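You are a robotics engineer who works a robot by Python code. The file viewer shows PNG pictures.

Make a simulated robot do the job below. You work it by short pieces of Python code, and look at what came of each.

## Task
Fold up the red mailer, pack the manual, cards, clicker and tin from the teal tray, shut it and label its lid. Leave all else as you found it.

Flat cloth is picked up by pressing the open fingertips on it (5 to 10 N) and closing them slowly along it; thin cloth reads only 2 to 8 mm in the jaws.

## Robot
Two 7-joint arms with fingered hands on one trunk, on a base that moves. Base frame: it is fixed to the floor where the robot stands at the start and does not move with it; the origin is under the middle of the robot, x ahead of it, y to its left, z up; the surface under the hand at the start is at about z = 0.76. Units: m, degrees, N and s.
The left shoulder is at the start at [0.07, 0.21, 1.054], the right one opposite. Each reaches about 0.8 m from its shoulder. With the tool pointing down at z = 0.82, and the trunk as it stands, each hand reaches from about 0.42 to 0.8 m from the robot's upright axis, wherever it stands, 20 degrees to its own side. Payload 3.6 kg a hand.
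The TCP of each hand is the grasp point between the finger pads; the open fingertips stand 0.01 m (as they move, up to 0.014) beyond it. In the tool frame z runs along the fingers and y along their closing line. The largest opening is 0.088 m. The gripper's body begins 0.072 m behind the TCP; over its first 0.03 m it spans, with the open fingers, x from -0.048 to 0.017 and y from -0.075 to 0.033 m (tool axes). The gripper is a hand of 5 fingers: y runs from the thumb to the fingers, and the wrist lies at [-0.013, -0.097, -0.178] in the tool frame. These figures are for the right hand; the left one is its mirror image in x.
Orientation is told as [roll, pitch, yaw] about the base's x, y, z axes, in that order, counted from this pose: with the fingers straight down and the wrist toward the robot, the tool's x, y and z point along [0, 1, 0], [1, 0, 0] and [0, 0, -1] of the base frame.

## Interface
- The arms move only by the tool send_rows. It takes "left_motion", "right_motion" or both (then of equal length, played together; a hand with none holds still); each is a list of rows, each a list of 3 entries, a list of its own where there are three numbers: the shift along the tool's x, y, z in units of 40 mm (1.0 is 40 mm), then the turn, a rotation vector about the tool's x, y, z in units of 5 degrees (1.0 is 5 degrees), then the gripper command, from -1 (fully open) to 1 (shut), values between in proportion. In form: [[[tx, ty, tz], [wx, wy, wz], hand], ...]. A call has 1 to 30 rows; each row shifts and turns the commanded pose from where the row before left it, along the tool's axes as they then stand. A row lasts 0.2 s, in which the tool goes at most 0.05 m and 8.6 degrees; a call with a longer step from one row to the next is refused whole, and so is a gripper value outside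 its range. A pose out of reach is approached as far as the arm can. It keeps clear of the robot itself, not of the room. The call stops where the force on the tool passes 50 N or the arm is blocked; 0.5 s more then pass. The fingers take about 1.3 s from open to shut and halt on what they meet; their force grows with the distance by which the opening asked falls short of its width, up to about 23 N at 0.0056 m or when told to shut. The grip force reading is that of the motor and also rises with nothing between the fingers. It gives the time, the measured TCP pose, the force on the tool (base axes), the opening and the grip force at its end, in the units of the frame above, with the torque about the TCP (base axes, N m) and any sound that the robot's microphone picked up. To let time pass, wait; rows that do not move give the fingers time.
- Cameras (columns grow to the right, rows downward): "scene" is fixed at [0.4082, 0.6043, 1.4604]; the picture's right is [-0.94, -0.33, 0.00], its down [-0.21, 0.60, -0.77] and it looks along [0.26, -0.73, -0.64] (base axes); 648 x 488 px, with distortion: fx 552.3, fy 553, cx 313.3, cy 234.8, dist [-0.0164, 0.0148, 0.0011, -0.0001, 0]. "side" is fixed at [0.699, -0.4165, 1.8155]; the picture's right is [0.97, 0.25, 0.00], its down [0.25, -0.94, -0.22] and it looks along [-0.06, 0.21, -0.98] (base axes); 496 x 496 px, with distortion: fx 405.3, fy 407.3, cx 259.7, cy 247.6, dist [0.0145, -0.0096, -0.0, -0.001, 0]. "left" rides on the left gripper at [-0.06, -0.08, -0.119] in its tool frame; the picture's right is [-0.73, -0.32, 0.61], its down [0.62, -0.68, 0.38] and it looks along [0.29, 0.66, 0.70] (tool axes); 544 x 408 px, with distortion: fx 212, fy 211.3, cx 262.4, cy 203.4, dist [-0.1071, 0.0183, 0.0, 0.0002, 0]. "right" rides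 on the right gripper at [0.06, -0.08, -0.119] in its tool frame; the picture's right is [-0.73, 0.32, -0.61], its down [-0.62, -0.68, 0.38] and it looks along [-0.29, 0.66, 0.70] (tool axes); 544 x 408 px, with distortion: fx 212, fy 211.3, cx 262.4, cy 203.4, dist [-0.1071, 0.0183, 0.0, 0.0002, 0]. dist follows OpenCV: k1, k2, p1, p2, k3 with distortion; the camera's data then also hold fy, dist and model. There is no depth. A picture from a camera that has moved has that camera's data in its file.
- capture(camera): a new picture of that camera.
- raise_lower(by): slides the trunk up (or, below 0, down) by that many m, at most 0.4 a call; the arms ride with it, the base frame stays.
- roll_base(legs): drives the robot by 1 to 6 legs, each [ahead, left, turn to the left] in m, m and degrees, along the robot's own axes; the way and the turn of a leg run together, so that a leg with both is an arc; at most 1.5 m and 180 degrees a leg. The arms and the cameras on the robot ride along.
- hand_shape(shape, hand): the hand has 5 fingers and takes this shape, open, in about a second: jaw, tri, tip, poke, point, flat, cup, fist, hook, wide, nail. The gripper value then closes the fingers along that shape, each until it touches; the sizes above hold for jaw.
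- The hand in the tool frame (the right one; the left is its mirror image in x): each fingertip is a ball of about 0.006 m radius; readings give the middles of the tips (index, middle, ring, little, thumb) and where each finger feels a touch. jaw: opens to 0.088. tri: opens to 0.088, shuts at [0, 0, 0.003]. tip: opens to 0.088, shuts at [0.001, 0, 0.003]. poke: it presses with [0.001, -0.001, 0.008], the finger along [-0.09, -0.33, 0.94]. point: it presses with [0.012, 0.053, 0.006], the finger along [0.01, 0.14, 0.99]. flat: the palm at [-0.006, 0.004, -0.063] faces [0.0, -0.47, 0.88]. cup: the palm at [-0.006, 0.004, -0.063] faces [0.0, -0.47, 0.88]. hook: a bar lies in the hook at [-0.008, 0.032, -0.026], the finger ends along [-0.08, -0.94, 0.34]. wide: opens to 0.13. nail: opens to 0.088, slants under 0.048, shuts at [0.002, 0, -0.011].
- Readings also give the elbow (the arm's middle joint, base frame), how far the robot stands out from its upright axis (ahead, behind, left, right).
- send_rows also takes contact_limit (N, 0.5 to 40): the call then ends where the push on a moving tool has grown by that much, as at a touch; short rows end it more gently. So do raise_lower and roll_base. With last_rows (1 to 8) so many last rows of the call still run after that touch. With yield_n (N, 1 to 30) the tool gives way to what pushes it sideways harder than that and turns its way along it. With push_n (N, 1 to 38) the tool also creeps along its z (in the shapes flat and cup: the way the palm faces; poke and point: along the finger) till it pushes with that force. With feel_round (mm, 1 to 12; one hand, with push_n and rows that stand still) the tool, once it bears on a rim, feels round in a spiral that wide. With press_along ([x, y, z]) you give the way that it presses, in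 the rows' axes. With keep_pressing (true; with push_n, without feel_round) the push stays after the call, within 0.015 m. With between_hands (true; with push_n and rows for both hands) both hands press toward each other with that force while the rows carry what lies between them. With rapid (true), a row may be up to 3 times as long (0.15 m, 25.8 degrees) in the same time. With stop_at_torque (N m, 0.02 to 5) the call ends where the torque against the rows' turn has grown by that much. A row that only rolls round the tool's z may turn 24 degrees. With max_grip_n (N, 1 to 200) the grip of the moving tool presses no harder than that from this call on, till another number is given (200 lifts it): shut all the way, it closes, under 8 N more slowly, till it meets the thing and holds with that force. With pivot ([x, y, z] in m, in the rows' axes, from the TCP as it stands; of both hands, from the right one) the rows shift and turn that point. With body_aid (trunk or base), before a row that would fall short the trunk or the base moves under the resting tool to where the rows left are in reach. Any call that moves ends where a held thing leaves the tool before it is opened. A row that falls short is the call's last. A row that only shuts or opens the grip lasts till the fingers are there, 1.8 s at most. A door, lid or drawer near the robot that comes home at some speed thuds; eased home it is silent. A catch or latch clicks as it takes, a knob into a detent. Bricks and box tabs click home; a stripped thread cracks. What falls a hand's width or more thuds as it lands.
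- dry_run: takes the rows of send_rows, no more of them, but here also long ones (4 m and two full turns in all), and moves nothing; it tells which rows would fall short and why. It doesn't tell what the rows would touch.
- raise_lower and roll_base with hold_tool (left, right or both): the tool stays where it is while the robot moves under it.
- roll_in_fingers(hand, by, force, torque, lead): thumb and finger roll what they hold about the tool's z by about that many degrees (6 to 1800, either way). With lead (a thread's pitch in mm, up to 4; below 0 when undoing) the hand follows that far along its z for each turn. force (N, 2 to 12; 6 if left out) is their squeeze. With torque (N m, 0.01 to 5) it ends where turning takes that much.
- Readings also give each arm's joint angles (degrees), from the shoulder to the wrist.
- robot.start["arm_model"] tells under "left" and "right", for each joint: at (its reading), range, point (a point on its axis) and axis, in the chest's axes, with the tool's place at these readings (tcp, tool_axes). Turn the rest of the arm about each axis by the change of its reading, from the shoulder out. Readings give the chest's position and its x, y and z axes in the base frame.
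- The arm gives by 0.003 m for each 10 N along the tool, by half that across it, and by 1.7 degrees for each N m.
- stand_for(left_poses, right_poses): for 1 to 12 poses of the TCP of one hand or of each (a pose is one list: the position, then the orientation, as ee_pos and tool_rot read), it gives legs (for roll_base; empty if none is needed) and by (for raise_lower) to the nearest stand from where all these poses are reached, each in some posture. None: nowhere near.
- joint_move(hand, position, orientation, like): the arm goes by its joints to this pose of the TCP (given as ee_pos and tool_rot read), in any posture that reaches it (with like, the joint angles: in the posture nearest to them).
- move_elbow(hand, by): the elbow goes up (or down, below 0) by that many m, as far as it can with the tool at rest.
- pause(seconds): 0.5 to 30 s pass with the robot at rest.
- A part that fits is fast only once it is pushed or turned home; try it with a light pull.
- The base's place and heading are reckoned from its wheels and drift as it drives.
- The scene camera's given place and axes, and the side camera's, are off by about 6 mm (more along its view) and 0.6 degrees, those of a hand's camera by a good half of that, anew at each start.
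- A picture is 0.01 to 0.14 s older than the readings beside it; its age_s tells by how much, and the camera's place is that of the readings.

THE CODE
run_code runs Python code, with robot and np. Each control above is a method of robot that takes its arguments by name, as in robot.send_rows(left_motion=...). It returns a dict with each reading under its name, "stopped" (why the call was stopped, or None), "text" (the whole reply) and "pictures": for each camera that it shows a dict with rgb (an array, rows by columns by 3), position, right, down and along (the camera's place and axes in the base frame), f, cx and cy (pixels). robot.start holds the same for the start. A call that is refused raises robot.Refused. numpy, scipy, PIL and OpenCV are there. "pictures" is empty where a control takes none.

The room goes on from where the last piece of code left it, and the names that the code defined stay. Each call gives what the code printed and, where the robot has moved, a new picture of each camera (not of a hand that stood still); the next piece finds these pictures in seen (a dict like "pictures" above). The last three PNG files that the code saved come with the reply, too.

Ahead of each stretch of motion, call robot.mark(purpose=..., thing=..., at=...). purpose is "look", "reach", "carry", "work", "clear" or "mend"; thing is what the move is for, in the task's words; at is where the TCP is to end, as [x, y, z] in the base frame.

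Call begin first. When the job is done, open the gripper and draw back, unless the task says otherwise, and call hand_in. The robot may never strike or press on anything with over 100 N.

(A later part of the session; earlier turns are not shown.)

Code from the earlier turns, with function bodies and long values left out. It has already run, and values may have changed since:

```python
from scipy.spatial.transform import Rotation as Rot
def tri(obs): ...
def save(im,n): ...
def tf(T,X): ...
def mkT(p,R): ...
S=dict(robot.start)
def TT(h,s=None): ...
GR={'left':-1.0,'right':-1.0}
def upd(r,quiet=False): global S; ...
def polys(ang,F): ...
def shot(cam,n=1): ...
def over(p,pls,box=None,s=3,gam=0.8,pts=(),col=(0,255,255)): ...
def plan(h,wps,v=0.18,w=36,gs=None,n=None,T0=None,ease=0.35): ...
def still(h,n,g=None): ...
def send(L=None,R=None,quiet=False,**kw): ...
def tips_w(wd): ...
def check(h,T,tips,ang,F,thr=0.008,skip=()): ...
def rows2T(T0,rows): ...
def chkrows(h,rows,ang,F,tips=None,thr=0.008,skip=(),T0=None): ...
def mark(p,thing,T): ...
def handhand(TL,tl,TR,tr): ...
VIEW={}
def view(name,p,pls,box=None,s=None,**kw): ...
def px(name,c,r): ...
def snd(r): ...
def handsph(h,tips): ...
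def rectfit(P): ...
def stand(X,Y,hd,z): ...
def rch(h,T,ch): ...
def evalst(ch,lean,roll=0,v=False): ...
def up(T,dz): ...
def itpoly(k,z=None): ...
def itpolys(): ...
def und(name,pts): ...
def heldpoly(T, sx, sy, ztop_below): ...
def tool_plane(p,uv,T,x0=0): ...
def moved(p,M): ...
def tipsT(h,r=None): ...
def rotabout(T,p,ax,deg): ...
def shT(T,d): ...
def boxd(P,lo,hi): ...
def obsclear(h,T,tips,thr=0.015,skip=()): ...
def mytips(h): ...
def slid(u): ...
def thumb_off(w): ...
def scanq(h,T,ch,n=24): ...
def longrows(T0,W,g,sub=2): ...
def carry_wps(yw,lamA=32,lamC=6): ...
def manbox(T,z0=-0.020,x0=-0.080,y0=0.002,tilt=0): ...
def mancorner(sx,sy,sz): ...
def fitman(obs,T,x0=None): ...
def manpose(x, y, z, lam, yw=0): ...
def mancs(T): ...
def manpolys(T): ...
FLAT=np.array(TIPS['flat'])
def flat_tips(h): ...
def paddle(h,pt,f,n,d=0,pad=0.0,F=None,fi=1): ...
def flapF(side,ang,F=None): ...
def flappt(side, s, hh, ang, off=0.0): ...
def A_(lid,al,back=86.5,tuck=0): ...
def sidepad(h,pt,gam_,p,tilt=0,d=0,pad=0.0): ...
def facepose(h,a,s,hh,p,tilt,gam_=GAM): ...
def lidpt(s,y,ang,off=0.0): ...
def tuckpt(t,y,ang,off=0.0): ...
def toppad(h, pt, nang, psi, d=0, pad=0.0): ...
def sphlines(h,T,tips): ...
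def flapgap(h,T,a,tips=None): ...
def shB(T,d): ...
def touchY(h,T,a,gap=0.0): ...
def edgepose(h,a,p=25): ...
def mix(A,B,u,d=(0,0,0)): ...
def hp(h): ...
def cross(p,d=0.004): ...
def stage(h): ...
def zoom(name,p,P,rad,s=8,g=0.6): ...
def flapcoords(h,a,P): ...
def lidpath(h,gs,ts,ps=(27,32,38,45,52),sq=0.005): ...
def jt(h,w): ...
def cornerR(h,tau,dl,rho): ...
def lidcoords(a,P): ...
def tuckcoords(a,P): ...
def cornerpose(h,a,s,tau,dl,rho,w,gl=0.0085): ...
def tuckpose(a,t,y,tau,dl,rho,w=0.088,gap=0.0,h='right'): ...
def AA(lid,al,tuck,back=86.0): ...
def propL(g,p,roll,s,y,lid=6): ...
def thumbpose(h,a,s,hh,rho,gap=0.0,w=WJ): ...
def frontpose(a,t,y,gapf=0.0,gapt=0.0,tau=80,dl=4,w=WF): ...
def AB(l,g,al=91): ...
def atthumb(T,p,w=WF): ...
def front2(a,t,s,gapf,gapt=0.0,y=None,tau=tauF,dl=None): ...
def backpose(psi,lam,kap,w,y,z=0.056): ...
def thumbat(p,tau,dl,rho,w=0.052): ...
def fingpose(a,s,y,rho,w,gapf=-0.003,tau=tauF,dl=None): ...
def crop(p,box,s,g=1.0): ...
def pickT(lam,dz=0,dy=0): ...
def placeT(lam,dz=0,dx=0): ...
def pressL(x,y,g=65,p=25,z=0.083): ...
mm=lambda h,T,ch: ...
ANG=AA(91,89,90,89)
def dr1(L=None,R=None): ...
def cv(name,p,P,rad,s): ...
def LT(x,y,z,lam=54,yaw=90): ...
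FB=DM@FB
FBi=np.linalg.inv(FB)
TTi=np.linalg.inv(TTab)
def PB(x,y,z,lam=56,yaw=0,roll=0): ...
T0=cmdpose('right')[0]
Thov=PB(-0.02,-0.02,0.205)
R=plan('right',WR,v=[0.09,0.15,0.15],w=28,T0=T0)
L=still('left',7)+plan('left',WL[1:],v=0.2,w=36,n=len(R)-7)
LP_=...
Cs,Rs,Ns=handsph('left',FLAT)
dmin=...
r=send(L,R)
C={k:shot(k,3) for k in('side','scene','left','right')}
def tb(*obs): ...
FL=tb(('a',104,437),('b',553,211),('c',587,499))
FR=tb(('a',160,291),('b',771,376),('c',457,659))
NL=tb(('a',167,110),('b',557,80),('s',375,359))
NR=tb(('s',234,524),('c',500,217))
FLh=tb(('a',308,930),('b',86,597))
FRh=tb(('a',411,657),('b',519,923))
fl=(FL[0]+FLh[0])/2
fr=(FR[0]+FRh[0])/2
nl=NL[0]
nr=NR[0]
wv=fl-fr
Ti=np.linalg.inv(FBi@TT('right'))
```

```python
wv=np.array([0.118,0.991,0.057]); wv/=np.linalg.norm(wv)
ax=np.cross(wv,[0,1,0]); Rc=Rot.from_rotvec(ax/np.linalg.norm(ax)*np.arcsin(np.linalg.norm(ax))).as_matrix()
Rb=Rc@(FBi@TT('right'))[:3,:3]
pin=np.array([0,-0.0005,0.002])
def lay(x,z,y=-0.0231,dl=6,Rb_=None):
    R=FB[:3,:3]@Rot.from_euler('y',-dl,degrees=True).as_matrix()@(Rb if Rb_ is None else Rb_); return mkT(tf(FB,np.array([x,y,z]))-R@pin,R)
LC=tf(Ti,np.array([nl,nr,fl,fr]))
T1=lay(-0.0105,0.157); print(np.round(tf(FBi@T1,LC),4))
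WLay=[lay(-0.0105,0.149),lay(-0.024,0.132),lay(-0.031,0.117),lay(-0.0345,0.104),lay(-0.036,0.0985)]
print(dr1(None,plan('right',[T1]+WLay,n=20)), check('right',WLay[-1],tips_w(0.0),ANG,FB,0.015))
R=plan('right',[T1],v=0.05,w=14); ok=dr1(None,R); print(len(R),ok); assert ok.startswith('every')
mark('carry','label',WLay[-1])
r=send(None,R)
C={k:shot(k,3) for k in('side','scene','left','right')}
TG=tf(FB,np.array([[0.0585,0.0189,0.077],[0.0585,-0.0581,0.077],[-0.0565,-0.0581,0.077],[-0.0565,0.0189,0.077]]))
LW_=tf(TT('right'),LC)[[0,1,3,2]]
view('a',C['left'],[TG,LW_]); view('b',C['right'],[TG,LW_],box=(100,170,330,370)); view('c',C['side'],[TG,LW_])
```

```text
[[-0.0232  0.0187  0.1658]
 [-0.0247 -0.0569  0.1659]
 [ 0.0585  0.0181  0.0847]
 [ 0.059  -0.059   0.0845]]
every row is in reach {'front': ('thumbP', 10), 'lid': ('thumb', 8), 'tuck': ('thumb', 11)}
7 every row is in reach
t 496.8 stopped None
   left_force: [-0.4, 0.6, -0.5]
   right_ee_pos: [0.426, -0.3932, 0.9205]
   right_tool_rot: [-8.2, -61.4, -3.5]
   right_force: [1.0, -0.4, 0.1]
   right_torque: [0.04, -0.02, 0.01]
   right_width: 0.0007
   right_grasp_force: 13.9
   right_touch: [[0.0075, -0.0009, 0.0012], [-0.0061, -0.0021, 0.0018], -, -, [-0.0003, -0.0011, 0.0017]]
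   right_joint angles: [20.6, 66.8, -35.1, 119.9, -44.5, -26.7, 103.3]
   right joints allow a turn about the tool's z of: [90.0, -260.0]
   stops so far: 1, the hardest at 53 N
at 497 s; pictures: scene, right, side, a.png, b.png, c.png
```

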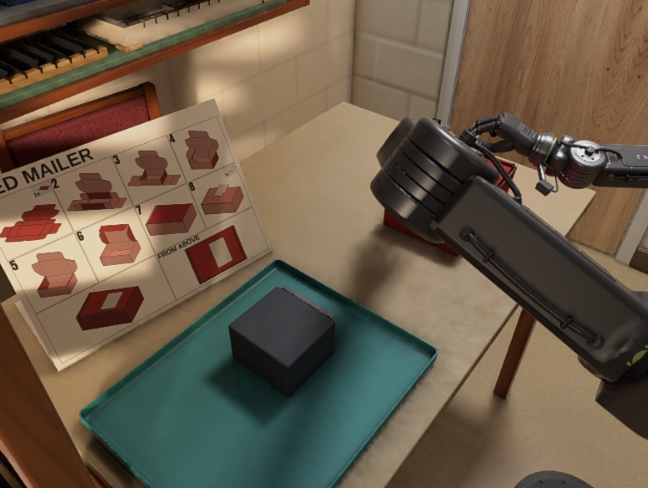

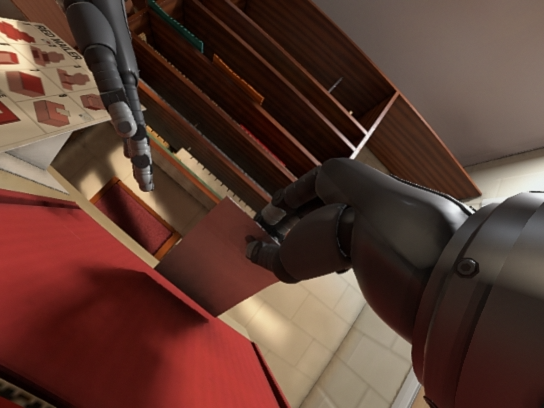

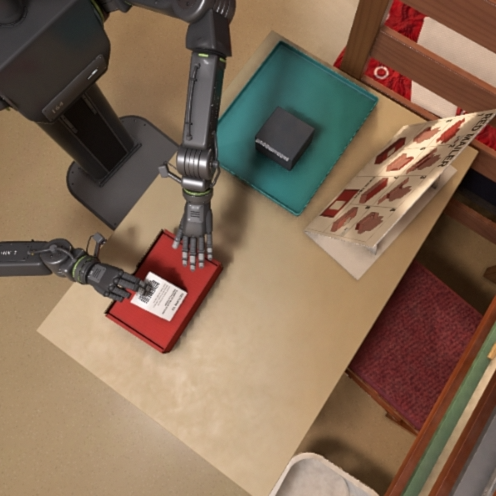

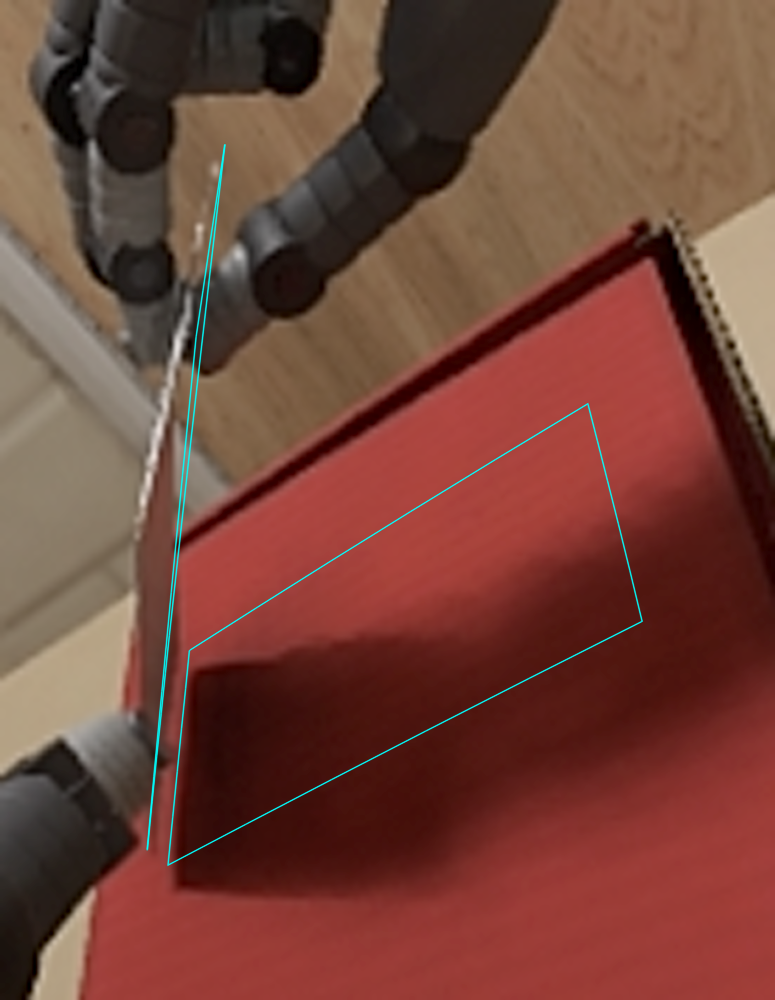

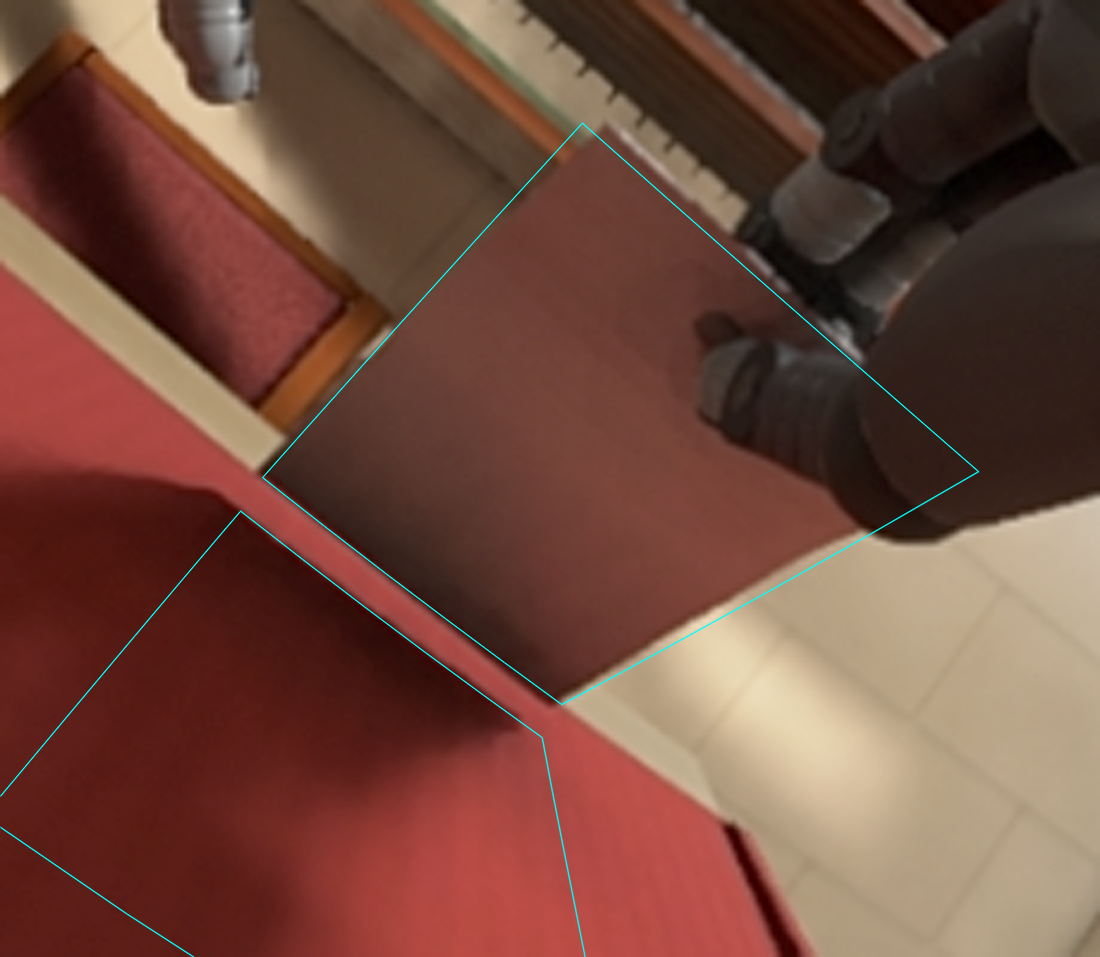

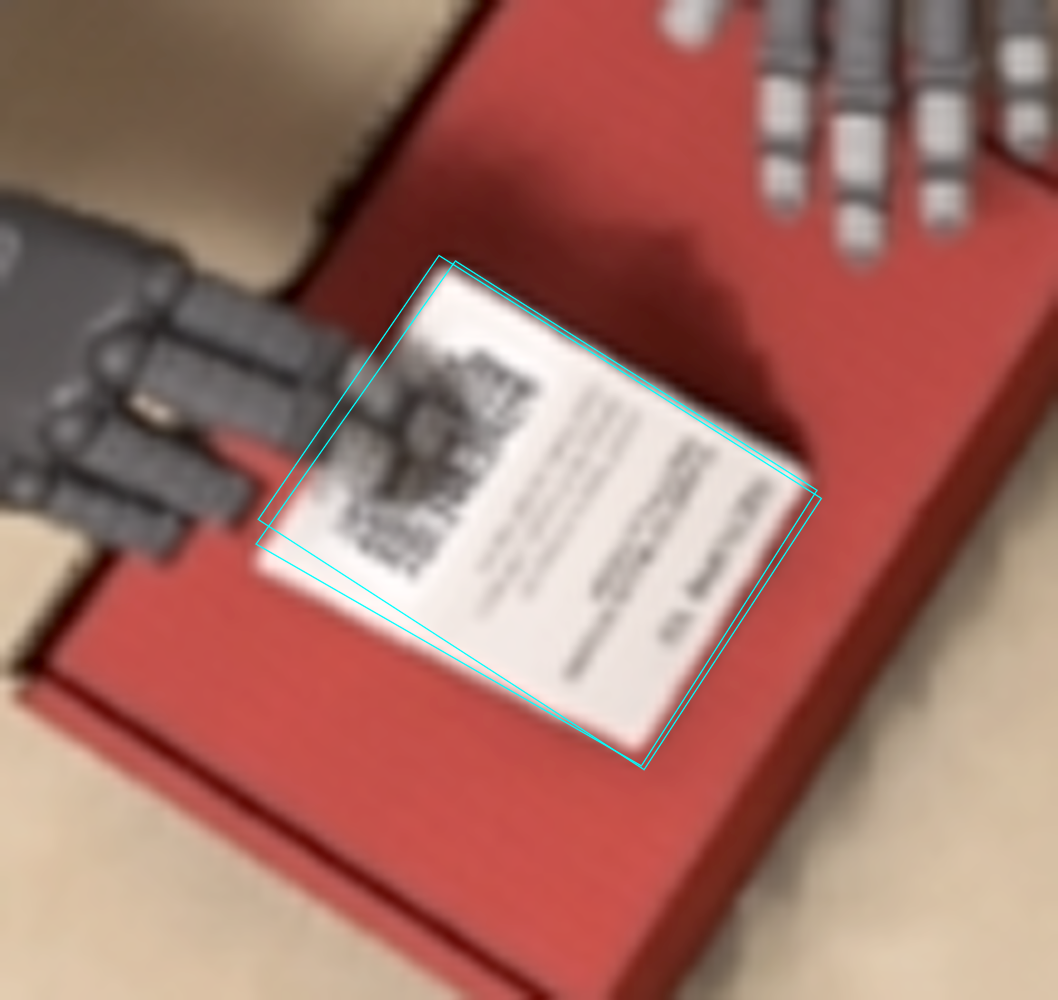

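```python
Lw=tf(TT('right'),LC)
print(tf(FBi,Lw))
for cam in ('side','right','left'):
    p=shot(cam,3)
    pl=[np.vstack([TG,TG[:1]]), Lw[[0,1,3,2,0]]]
    try:
        view('v_'+cam,p,pl, box=None if cam=='side' else (0,0,544,408))
    except Exception as e: print(cam,e)
```

```text
[[-0.0241  0.0202  0.1653]
 [-0.0251 -0.0554  0.1655]
 [ 0.058   0.02    0.0846]
 [ 0.059  -0.0571  0.0845]]
at 497 s; pictures: v_side.png, v_right.png, v_left.png
```

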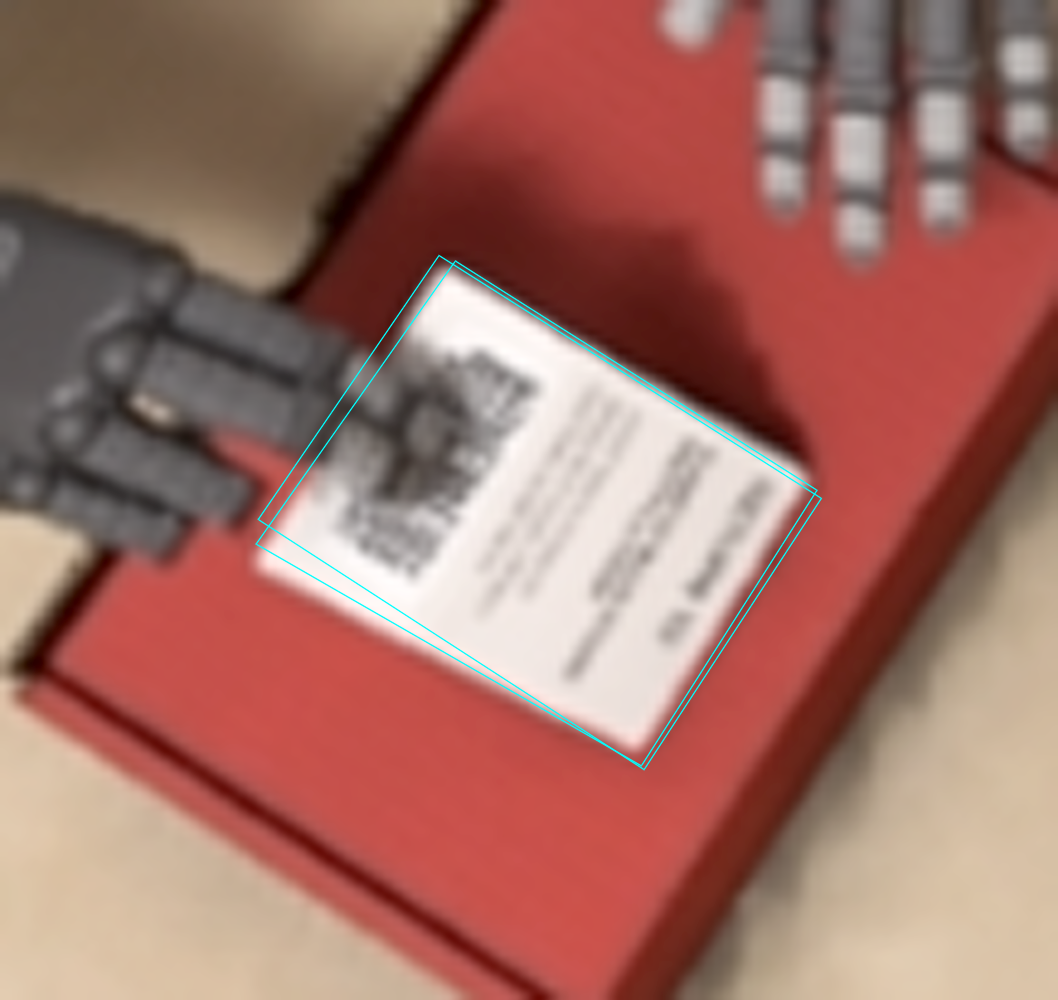

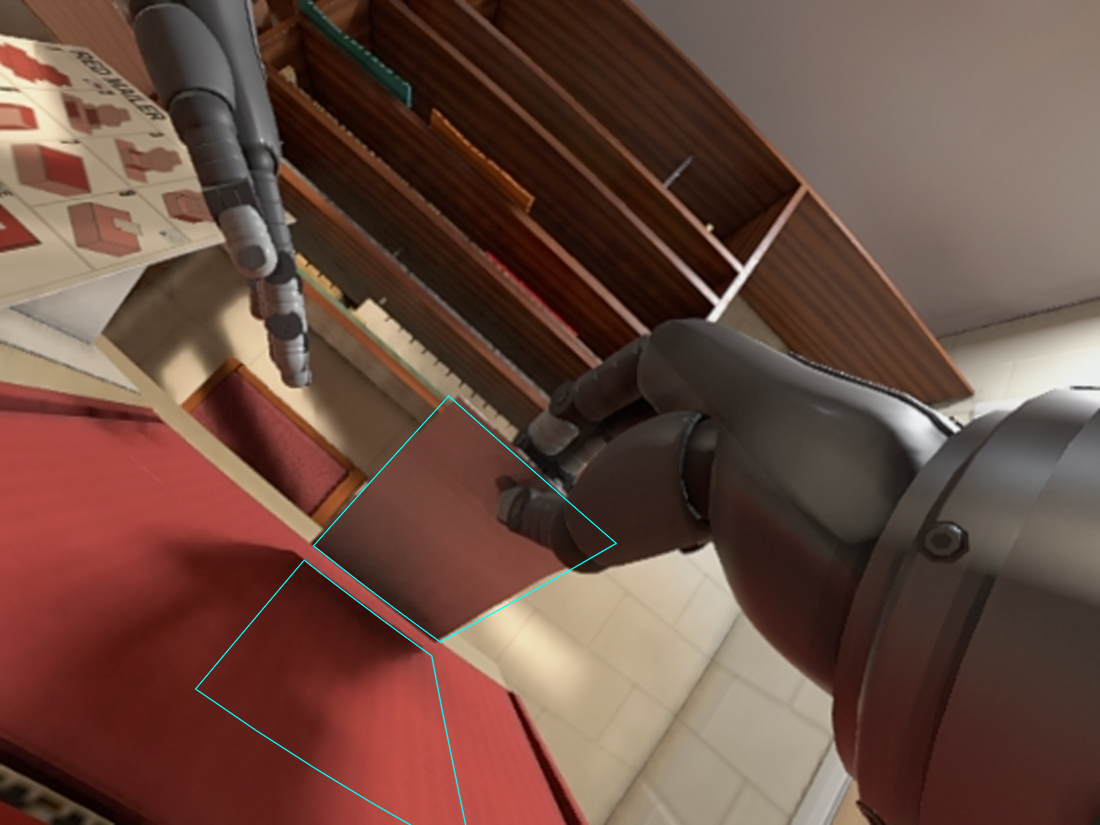

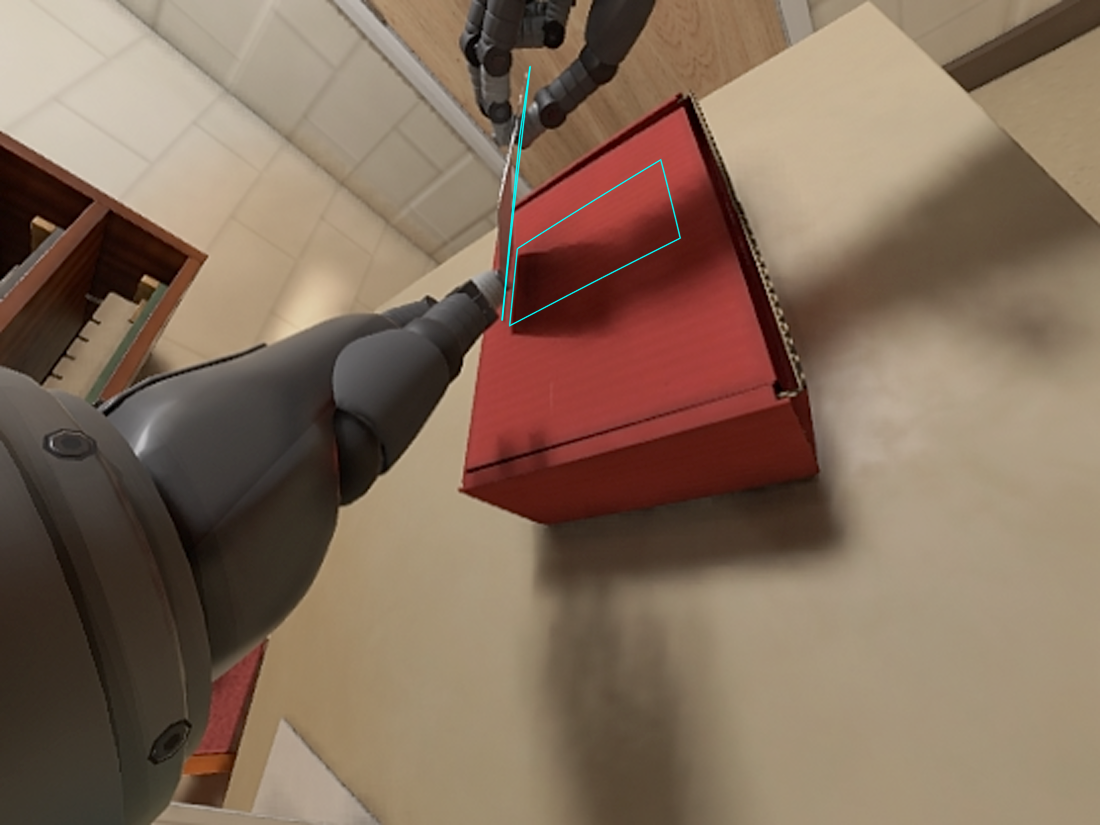

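```python
P=polys(ANG,FB)
for k,v in P.items():
    b=tf(FBi,v); print(k,b.min(0).round(3),b.max(0).round(3))
p=shot('side',4); view('v_side',p,list(P.values())[:0]+[np.vstack([TG,TG[:1]])],box=(40,150,260,370))
save(zoom(p,(40,150,260,370),5) if False else over(p,[],(40,150,260,370),5),'v_side2.png')
WLay=[lay(-0.0105,0.149),lay(-0.024,0.132),lay(-0.031,0.117),lay(-0.0345,0.104),lay(-0.036,0.0985)]
R=plan('right',WLay,v=0.05); print(len(R),dr1(None,R))
chkrows('right',R,ANG,FB,tips=mytips('right'),thr=0.008)
```

```text
base [-0.082 -0.122  0.   ] [0.082 0.122 0.   ]
front [-0.085 -0.121 -0.001] [-0.081  0.12   0.077]
back [ 0.081 -0.12  -0.001] [0.082 0.12  0.077]
lid [-0.076 -0.113  0.076] [0.083 0.113 0.076]
tuck [-0.075 -0.107  0.005] [-0.075  0.107  0.077]
efL [-0.086  0.119  0.002] [-0.005  0.12   0.075]
ebL [0.005 0.119 0.002] [0.083 0.12  0.075]
dustL [-0.069  0.112  0.009] [0.08  0.113 0.077]
outL [-0.082  0.121 -0.001] [0.082 0.123 0.078]
topL [-0.079  0.117  0.077] [0.078 0.124 0.077]
inL [-0.079  0.117  0.002] [0.078 0.118 0.078]
efR [-0.086 -0.12   0.002] [-0.005 -0.12   0.075]
ebR [ 0.005 -0.12   0.002] [ 0.083 -0.12   0.075]
dustR [-0.069 -0.113  0.009] [ 0.08  -0.112  0.077]
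outR [-0.082 -0.123 -0.001] [ 0.082 -0.121  0.078]
topR [-0.079 -0.124  0.077] [ 0.078 -0.118  0.077]
inR [-0.079 -0.119  0.002] [ 0.078 -0.117  0.078]
9 every row is in reach
at 497 s; pictures: scene, side, v_side.png, v_side2.png
```

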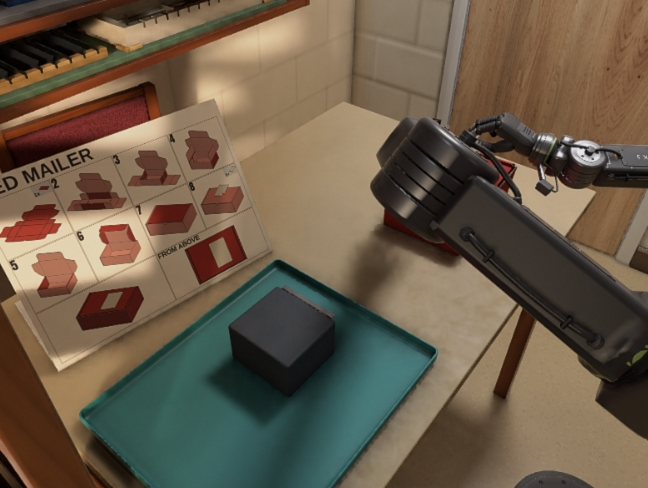

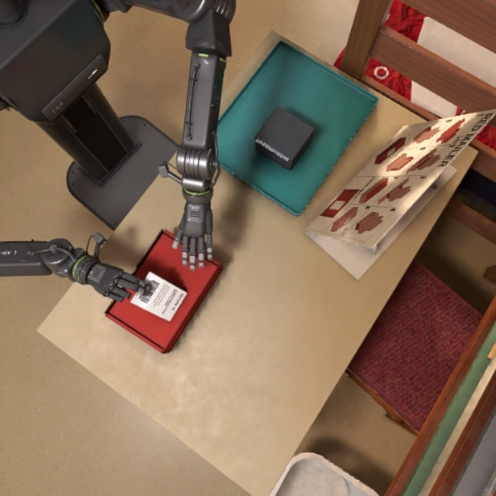

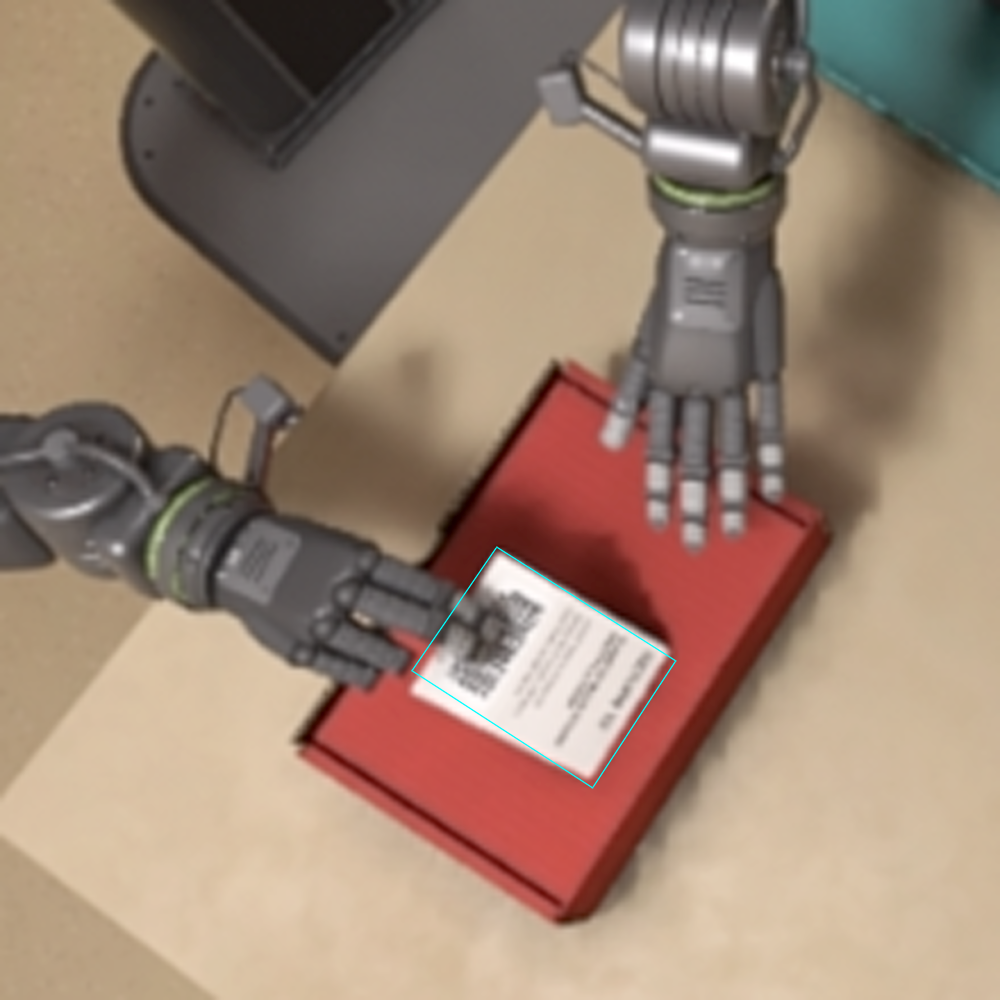

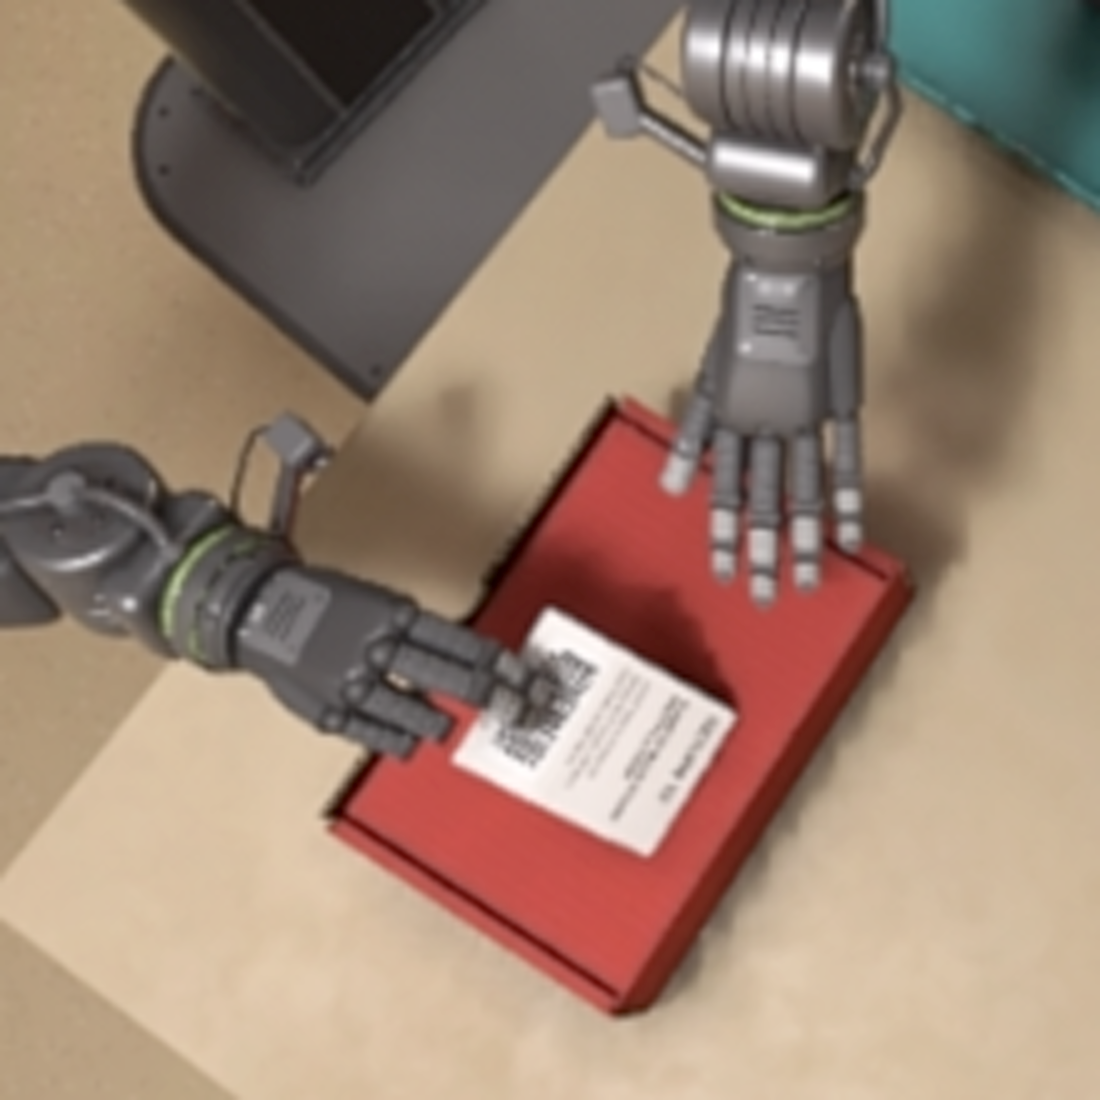

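```python
mark('carry','label',WLay[-1])
R=plan('right',WLay[:3],v=0.04); print(len(R))
r=send(None,R)
for cam in ('side','right','left'):
    p=shot(cam,3)
    view('v_'+cam,p,[np.vstack([TG,TG[:1]])], box=(90,240,220,370) if cam=='side' else (0,0,544,408))
```

```text
8
t 498.7 stopped None
   left_force: [-0.4, 0.4, -0.1]
   right_ee_pos: [0.4077, -0.3897, 0.8815]
   right_tool_rot: [-8.5, -60.9, -3.6]
   right_force: [-0.9, -0.5, -0.7]
   right_torque: [-0.03, 0.0, 0.02]
   right_width: 0.0007
   right_grasp_force: 13.8
   right_touch: [[0.0068, -0.0004, 0.0023], [-0.0062, -0.002, 0.0022], -, -, [0.0003, -0.0013, 0.0016]]
   right_joint angles: [10.6, 66.1, -31.8, 119.8, -57.5, -27.9, 112.1]
   right joints allow a turn about the tool's z of: [100.0, -20.0]
   stops so far: 1, the hardest at 53 N
at 499 s; pictures: scene, right, side, v_side.png, v_right.png, v_left.png
```

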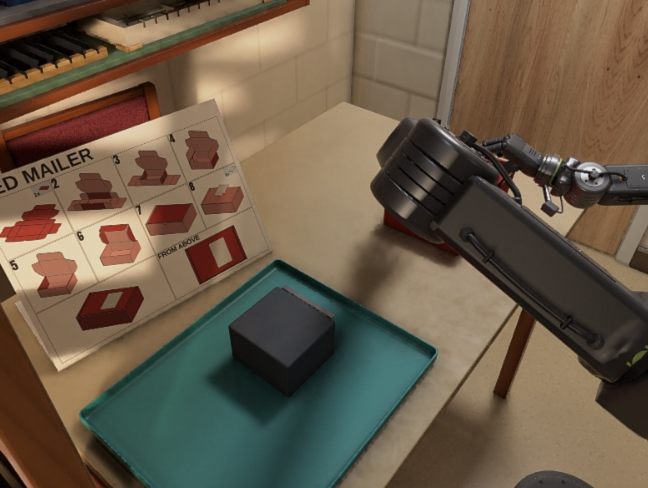

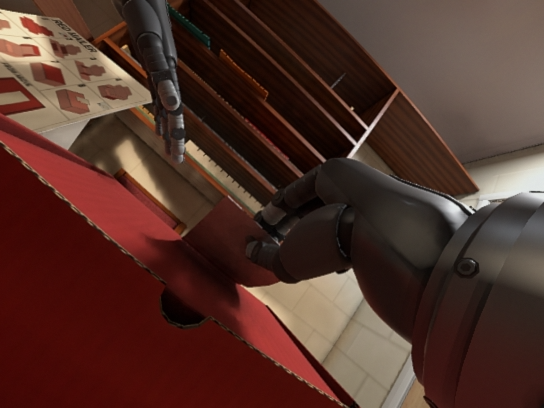

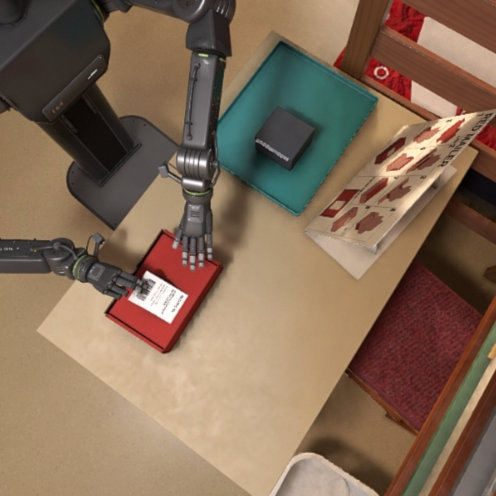

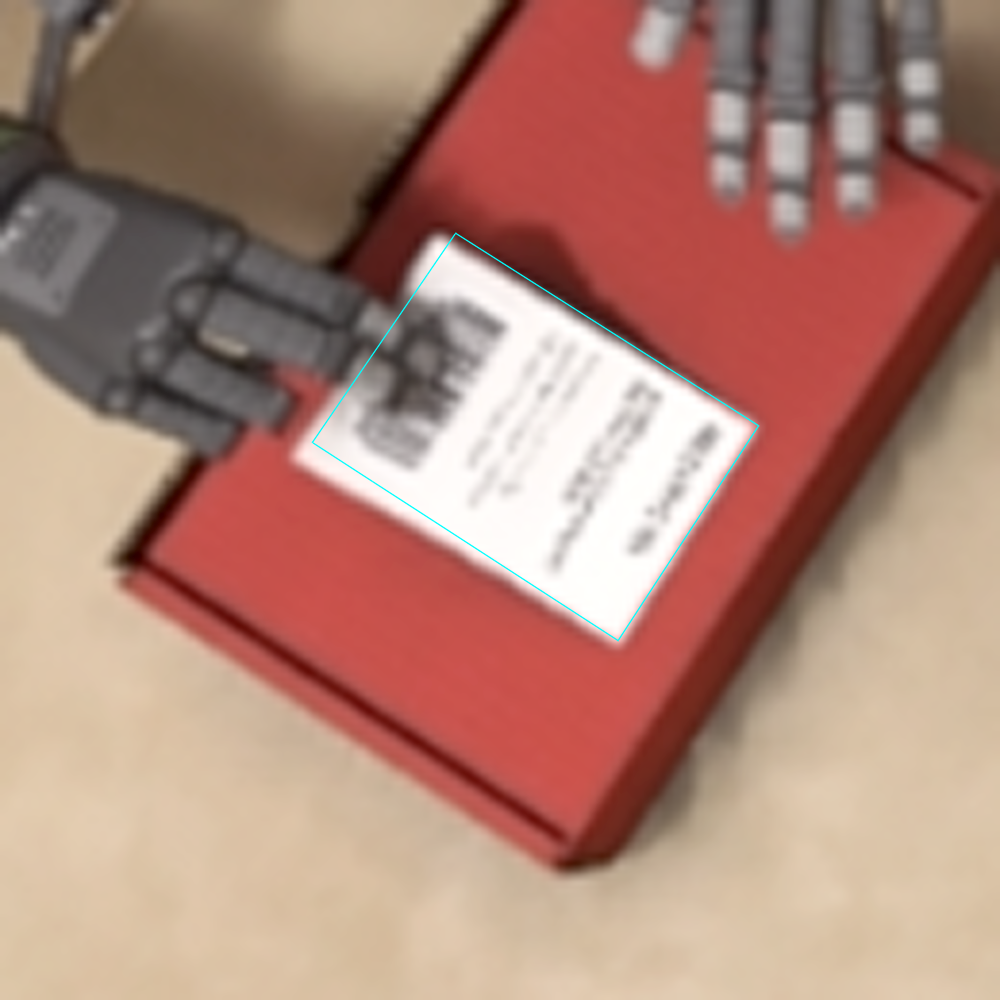

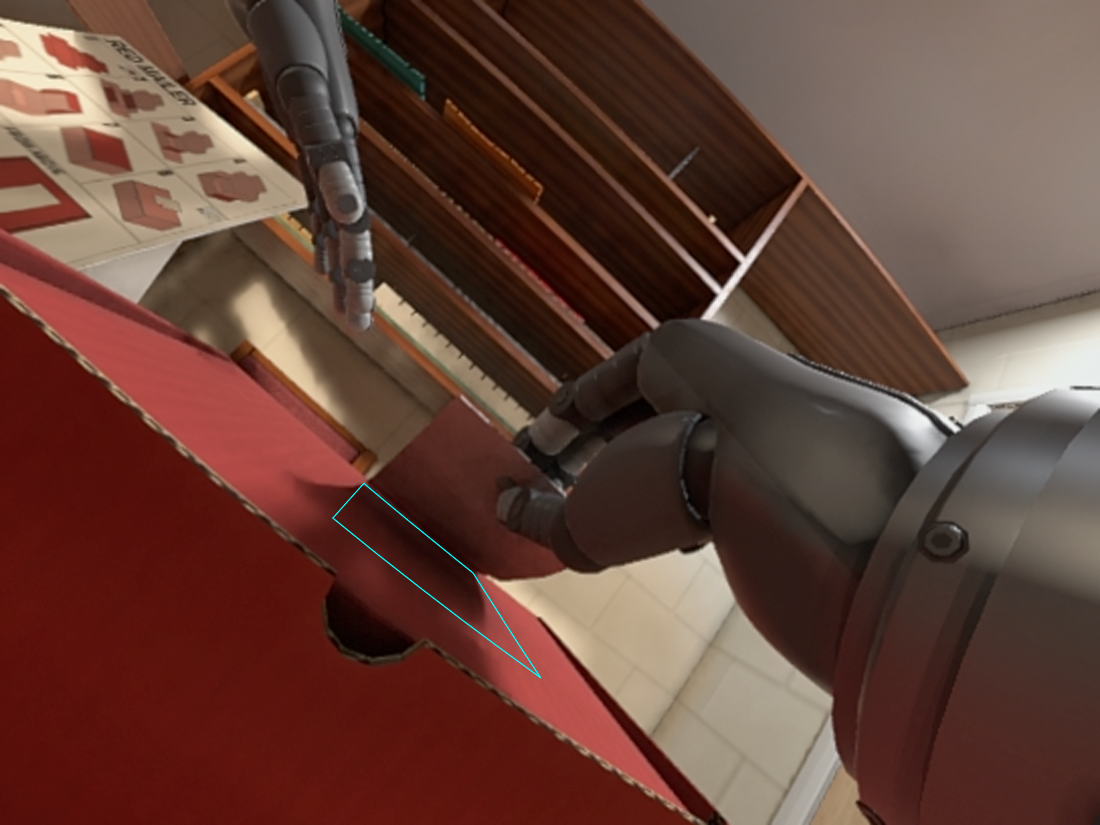

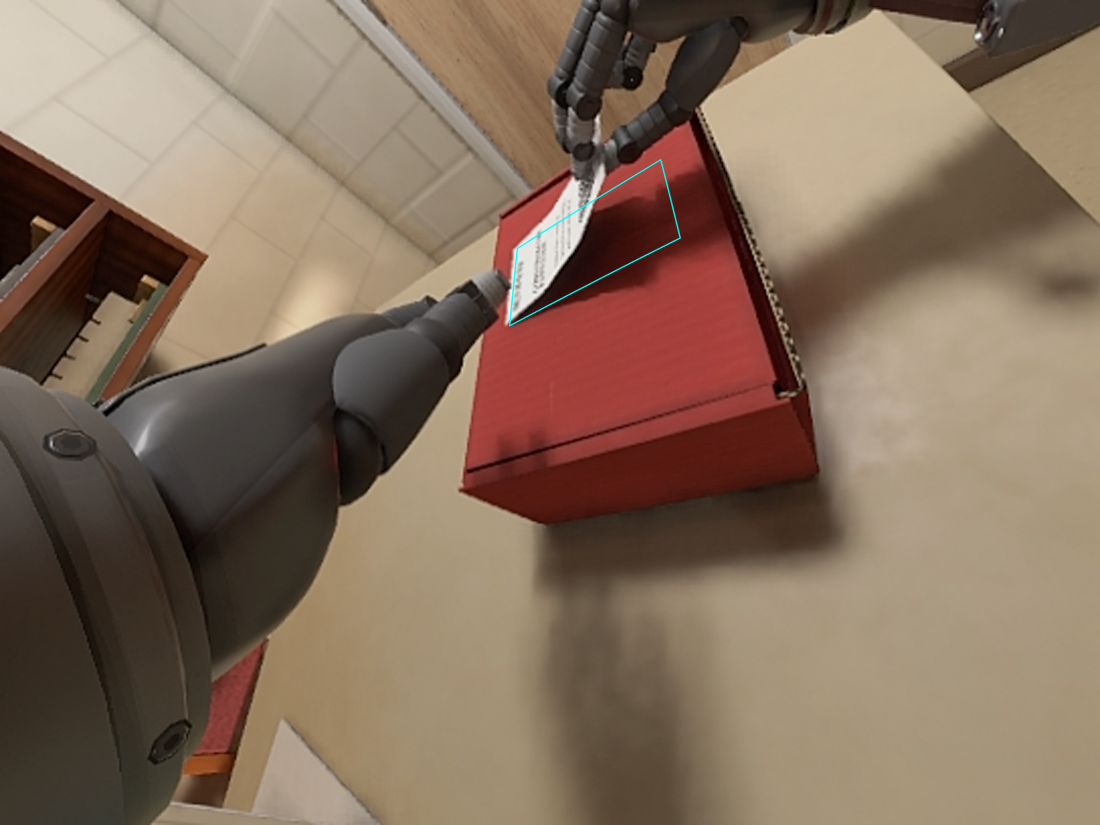

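```python
tl=mytips('left'); tr=mytips('right')
print(np.round(tl,4)); 
for g in (55,65,75,85):
  for p_ in (25,):
    T=pressL(0.046,-0.02,g,p_,0.083)
    print(g,p_,handhand(T,tl,WLay[-1],tr)); print(tf(FBi,tf(T,tl)).round(4))
    W=[pressL(0.046,0.02,g,p_,0.112),pressL(0.046,-0.02,g,p_,0.092),T]
    print(dr1(plan('left',W),None))
```

```text
[[ 0.0097  0.0803 -0.0209]
 [-0.0088  0.0892 -0.0178]
 [-0.0271  0.0827 -0.0204]
 [-0.0463  0.0627 -0.0296]
 [ 0.0341  0.049  -0.0386]]
55 25 (10, 'thumb', 'index')
[[ 0.0414 -0.0122  0.0894]
 [ 0.0314 -0.0302  0.0868]
 [ 0.0126 -0.0353  0.089 ]
 [-0.0148 -0.0295  0.0972]
 [ 0.0429  0.0282  0.1054]]
every row is in reach
65 25 (16, 'thumb', 'index')
[[ 0.0428 -0.0115  0.0894]
 [ 0.0299 -0.0275  0.0868]
 [ 0.0105 -0.0292  0.089 ]
 [-0.0156 -0.0188  0.0972]
 [ 0.0513  0.028   0.1054]]
every row is in reach
75 25 (25, 'thumb', 'index')
[[ 0.0443 -0.0111  0.0894]
 [ 0.0288 -0.0246  0.0868]
 [ 0.0094 -0.0229  0.089 ]
 [-0.0144 -0.0081  0.0972]
 [ 0.0596  0.0264  0.1054]]
every row is in reach
85 25 (35, 'thumb', 'index')
[[ 0.0459 -0.0109  0.0894]
 [ 0.0283 -0.0215  0.0868]
 [ 0.0095 -0.0165  0.089 ]
 [-0.0115  0.0022  0.0972]
 [ 0.0674  0.0233  0.1054]]
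every row is in reach
at 499 s; pictures: scene, side
```

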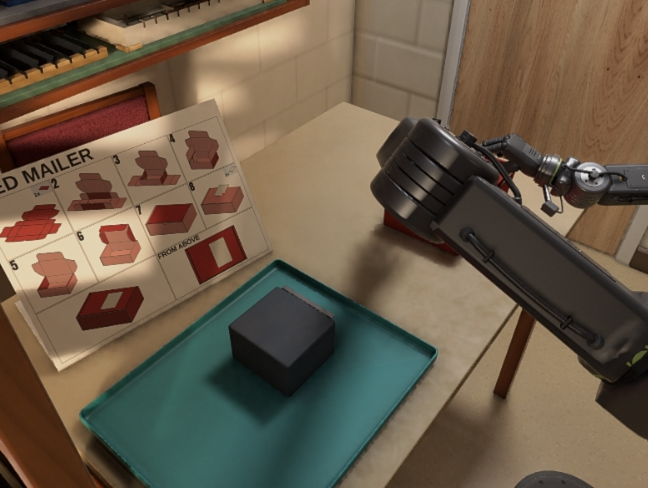

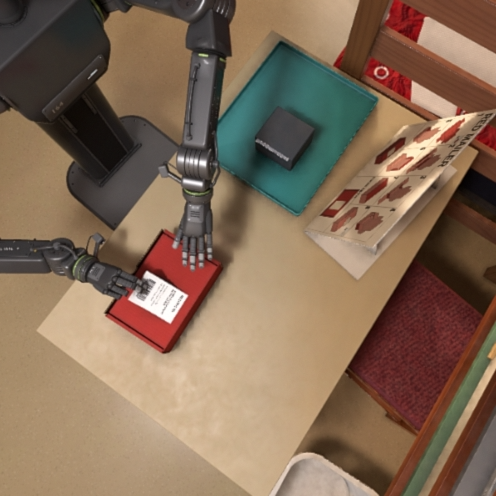

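```python
TLp=pressL(0.041,-0.023,75,25,0.088)
print(tf(FBi,tf(TLp,flat_tips('left'))).round(4), handhand(TLp,tl,WLay[-1],tr))
WL=[pressL(0.043,0.02,71,25,0.118),pressL(0.041,-0.018,75,25,0.099),TLp]
L=plan('left',WL,v=0.10); n=len(L)
R=plan('right',WLay[3:],v=0.03); print(n,len(R))
R=R+still('right',n-len(R))
print(dr1(L,R))
print([handhand(a,tl,b,tr)[0] for a,b in zip(rows2T(TT('left'),L),rows2T(TT('right'),R))])
chkrows('left',L,ANG,FB,tips=tl,thr=0.005); chkrows('right',R,ANG,FB,tips=tr,thr=0.005)
```

```text
[[ 0.0201 -0.02    0.0939]
 [ 0.041  -0.023   0.088 ]
 [ 0.0555 -0.0116  0.0931]
 [ 0.0703  0.0106  0.1032]
 [-0.0246  0.0094  0.1099]] (20, 'thumb', 'index')
8 6
every row is in reach
[92, 81, 69, 56, 42, 30, 23, 20]
at 499 s; pictures: scene, side
```

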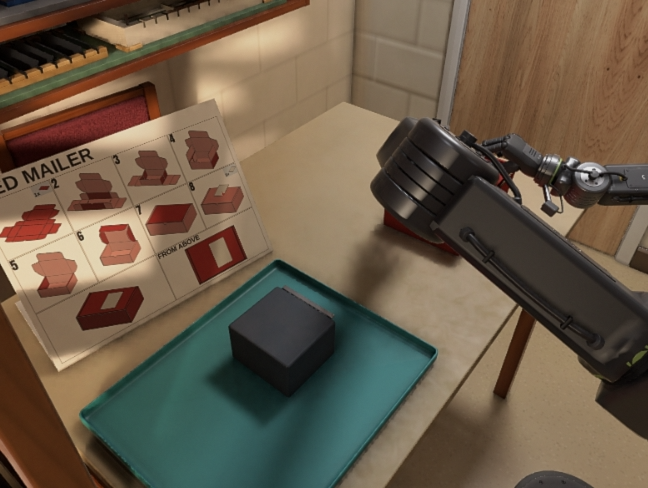

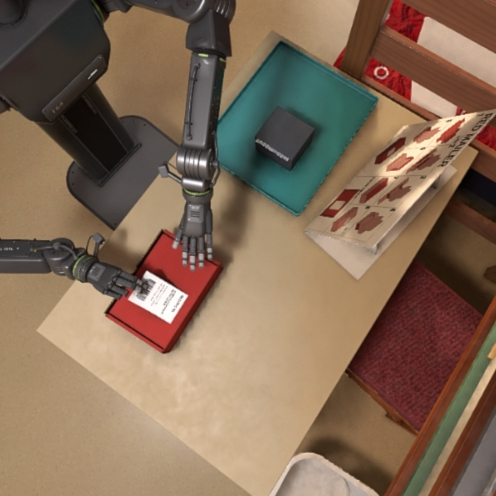

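```python
print(np.array(S['left_fingertips'])); print(flat_tips('left')); print(GR, S['left_shape'], S.get('left_width'))
print(tf(FBi,tf(TLp,np.array(S['left_fingertips']))).round(4))
```

```text
[[-0.0097  0.0803 -0.0209]
 [ 0.0088  0.0892 -0.0178]
 [ 0.0271  0.0827 -0.0204]
 [ 0.0463  0.0627 -0.0296]
 [-0.0341  0.049  -0.0386]]
[[-0.0104  0.081  -0.0203]
 [ 0.009   0.089  -0.014 ]
 [ 0.026   0.082  -0.0195]
 [ 0.046   0.065  -0.0305]
 [-0.046   0.042  -0.0385]]
{'left': -1.0, 'right': 1.0} flat 0.0
[[ 0.0206 -0.0191  0.0944]
 [ 0.0408 -0.023   0.0918]
 [ 0.0568 -0.0119  0.094 ]
 [ 0.07    0.0128  0.1022]
 [-0.0113  0.0057  0.1104]]
at 499 s; pictures: none, as the robot has not moved
```

```python
TLp=pressL(0.040,-0.025,75,25,0.085)
WL=[pressL(0.043,0.02,71,25,0.116),pressL(0.040,-0.020,75,25,0.096),TLp]
L=plan('left',WL,v=0.10); n=len(L)
R=plan('right',WLay[3:],v=0.03); R=R+still('right',n-len(R))
print(dr1(L,R))
mark('carry','label',WLay[-1])
r=send(L,R)
for cam in ('side','right','left'):
    p=shot(cam,3)
    view('v_'+cam,p,[np.vstack([TG,TG[:1]])], box=(90,240,220,370) if cam=='side' else (0,0,544,408))
```

```text
every row is in reach
t 501.1 stopped None
   left_ee_pos: [0.4715, -0.3246, 0.8286]
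   left_tool_rot: [-0.2, -3.1, -92.6]
   left_force: [0.8, -0.1, -0.3]
   left_torque: [-0.01, 0.06, -0.01]
   left_width: 0.0
   left_grasp_force: 0.0
   left_joint angles: [92.1, -3.8, -105.4, 55.5, 110.0, -39.0, -14.2]
   right_ee_pos: [0.4009, -0.3863, 0.8616]
   right_tool_rot: [-8.0, -61.4, -4.3]
   right_force: [-0.6, 0.4, -0.5]
   right_torque: [-0.01, 0.01, 0.0]
   right_width: 0.0009
   right_grasp_force: 13.7
   right_touch: [[0.0083, 0.0002, 0.0017], [-0.0052, -0.0021, 0.0017], -, -, [-0.0002, -0.0012, 0.0017]]
   right_joint angles: [6.6, 64.1, -30.3, 118.7, -64.5, -28.0, 116.3]
   left joints allow a turn about the tool's z of: [20.0, -60.0]
   right joints allow a turn about the tool's z of: [100.0, -50.0]
   stops so far: 1, the hardest at 53 N
at 501 s; pictures: scene, right, left, side, v_side.png, v_right.png, v_left.png
```

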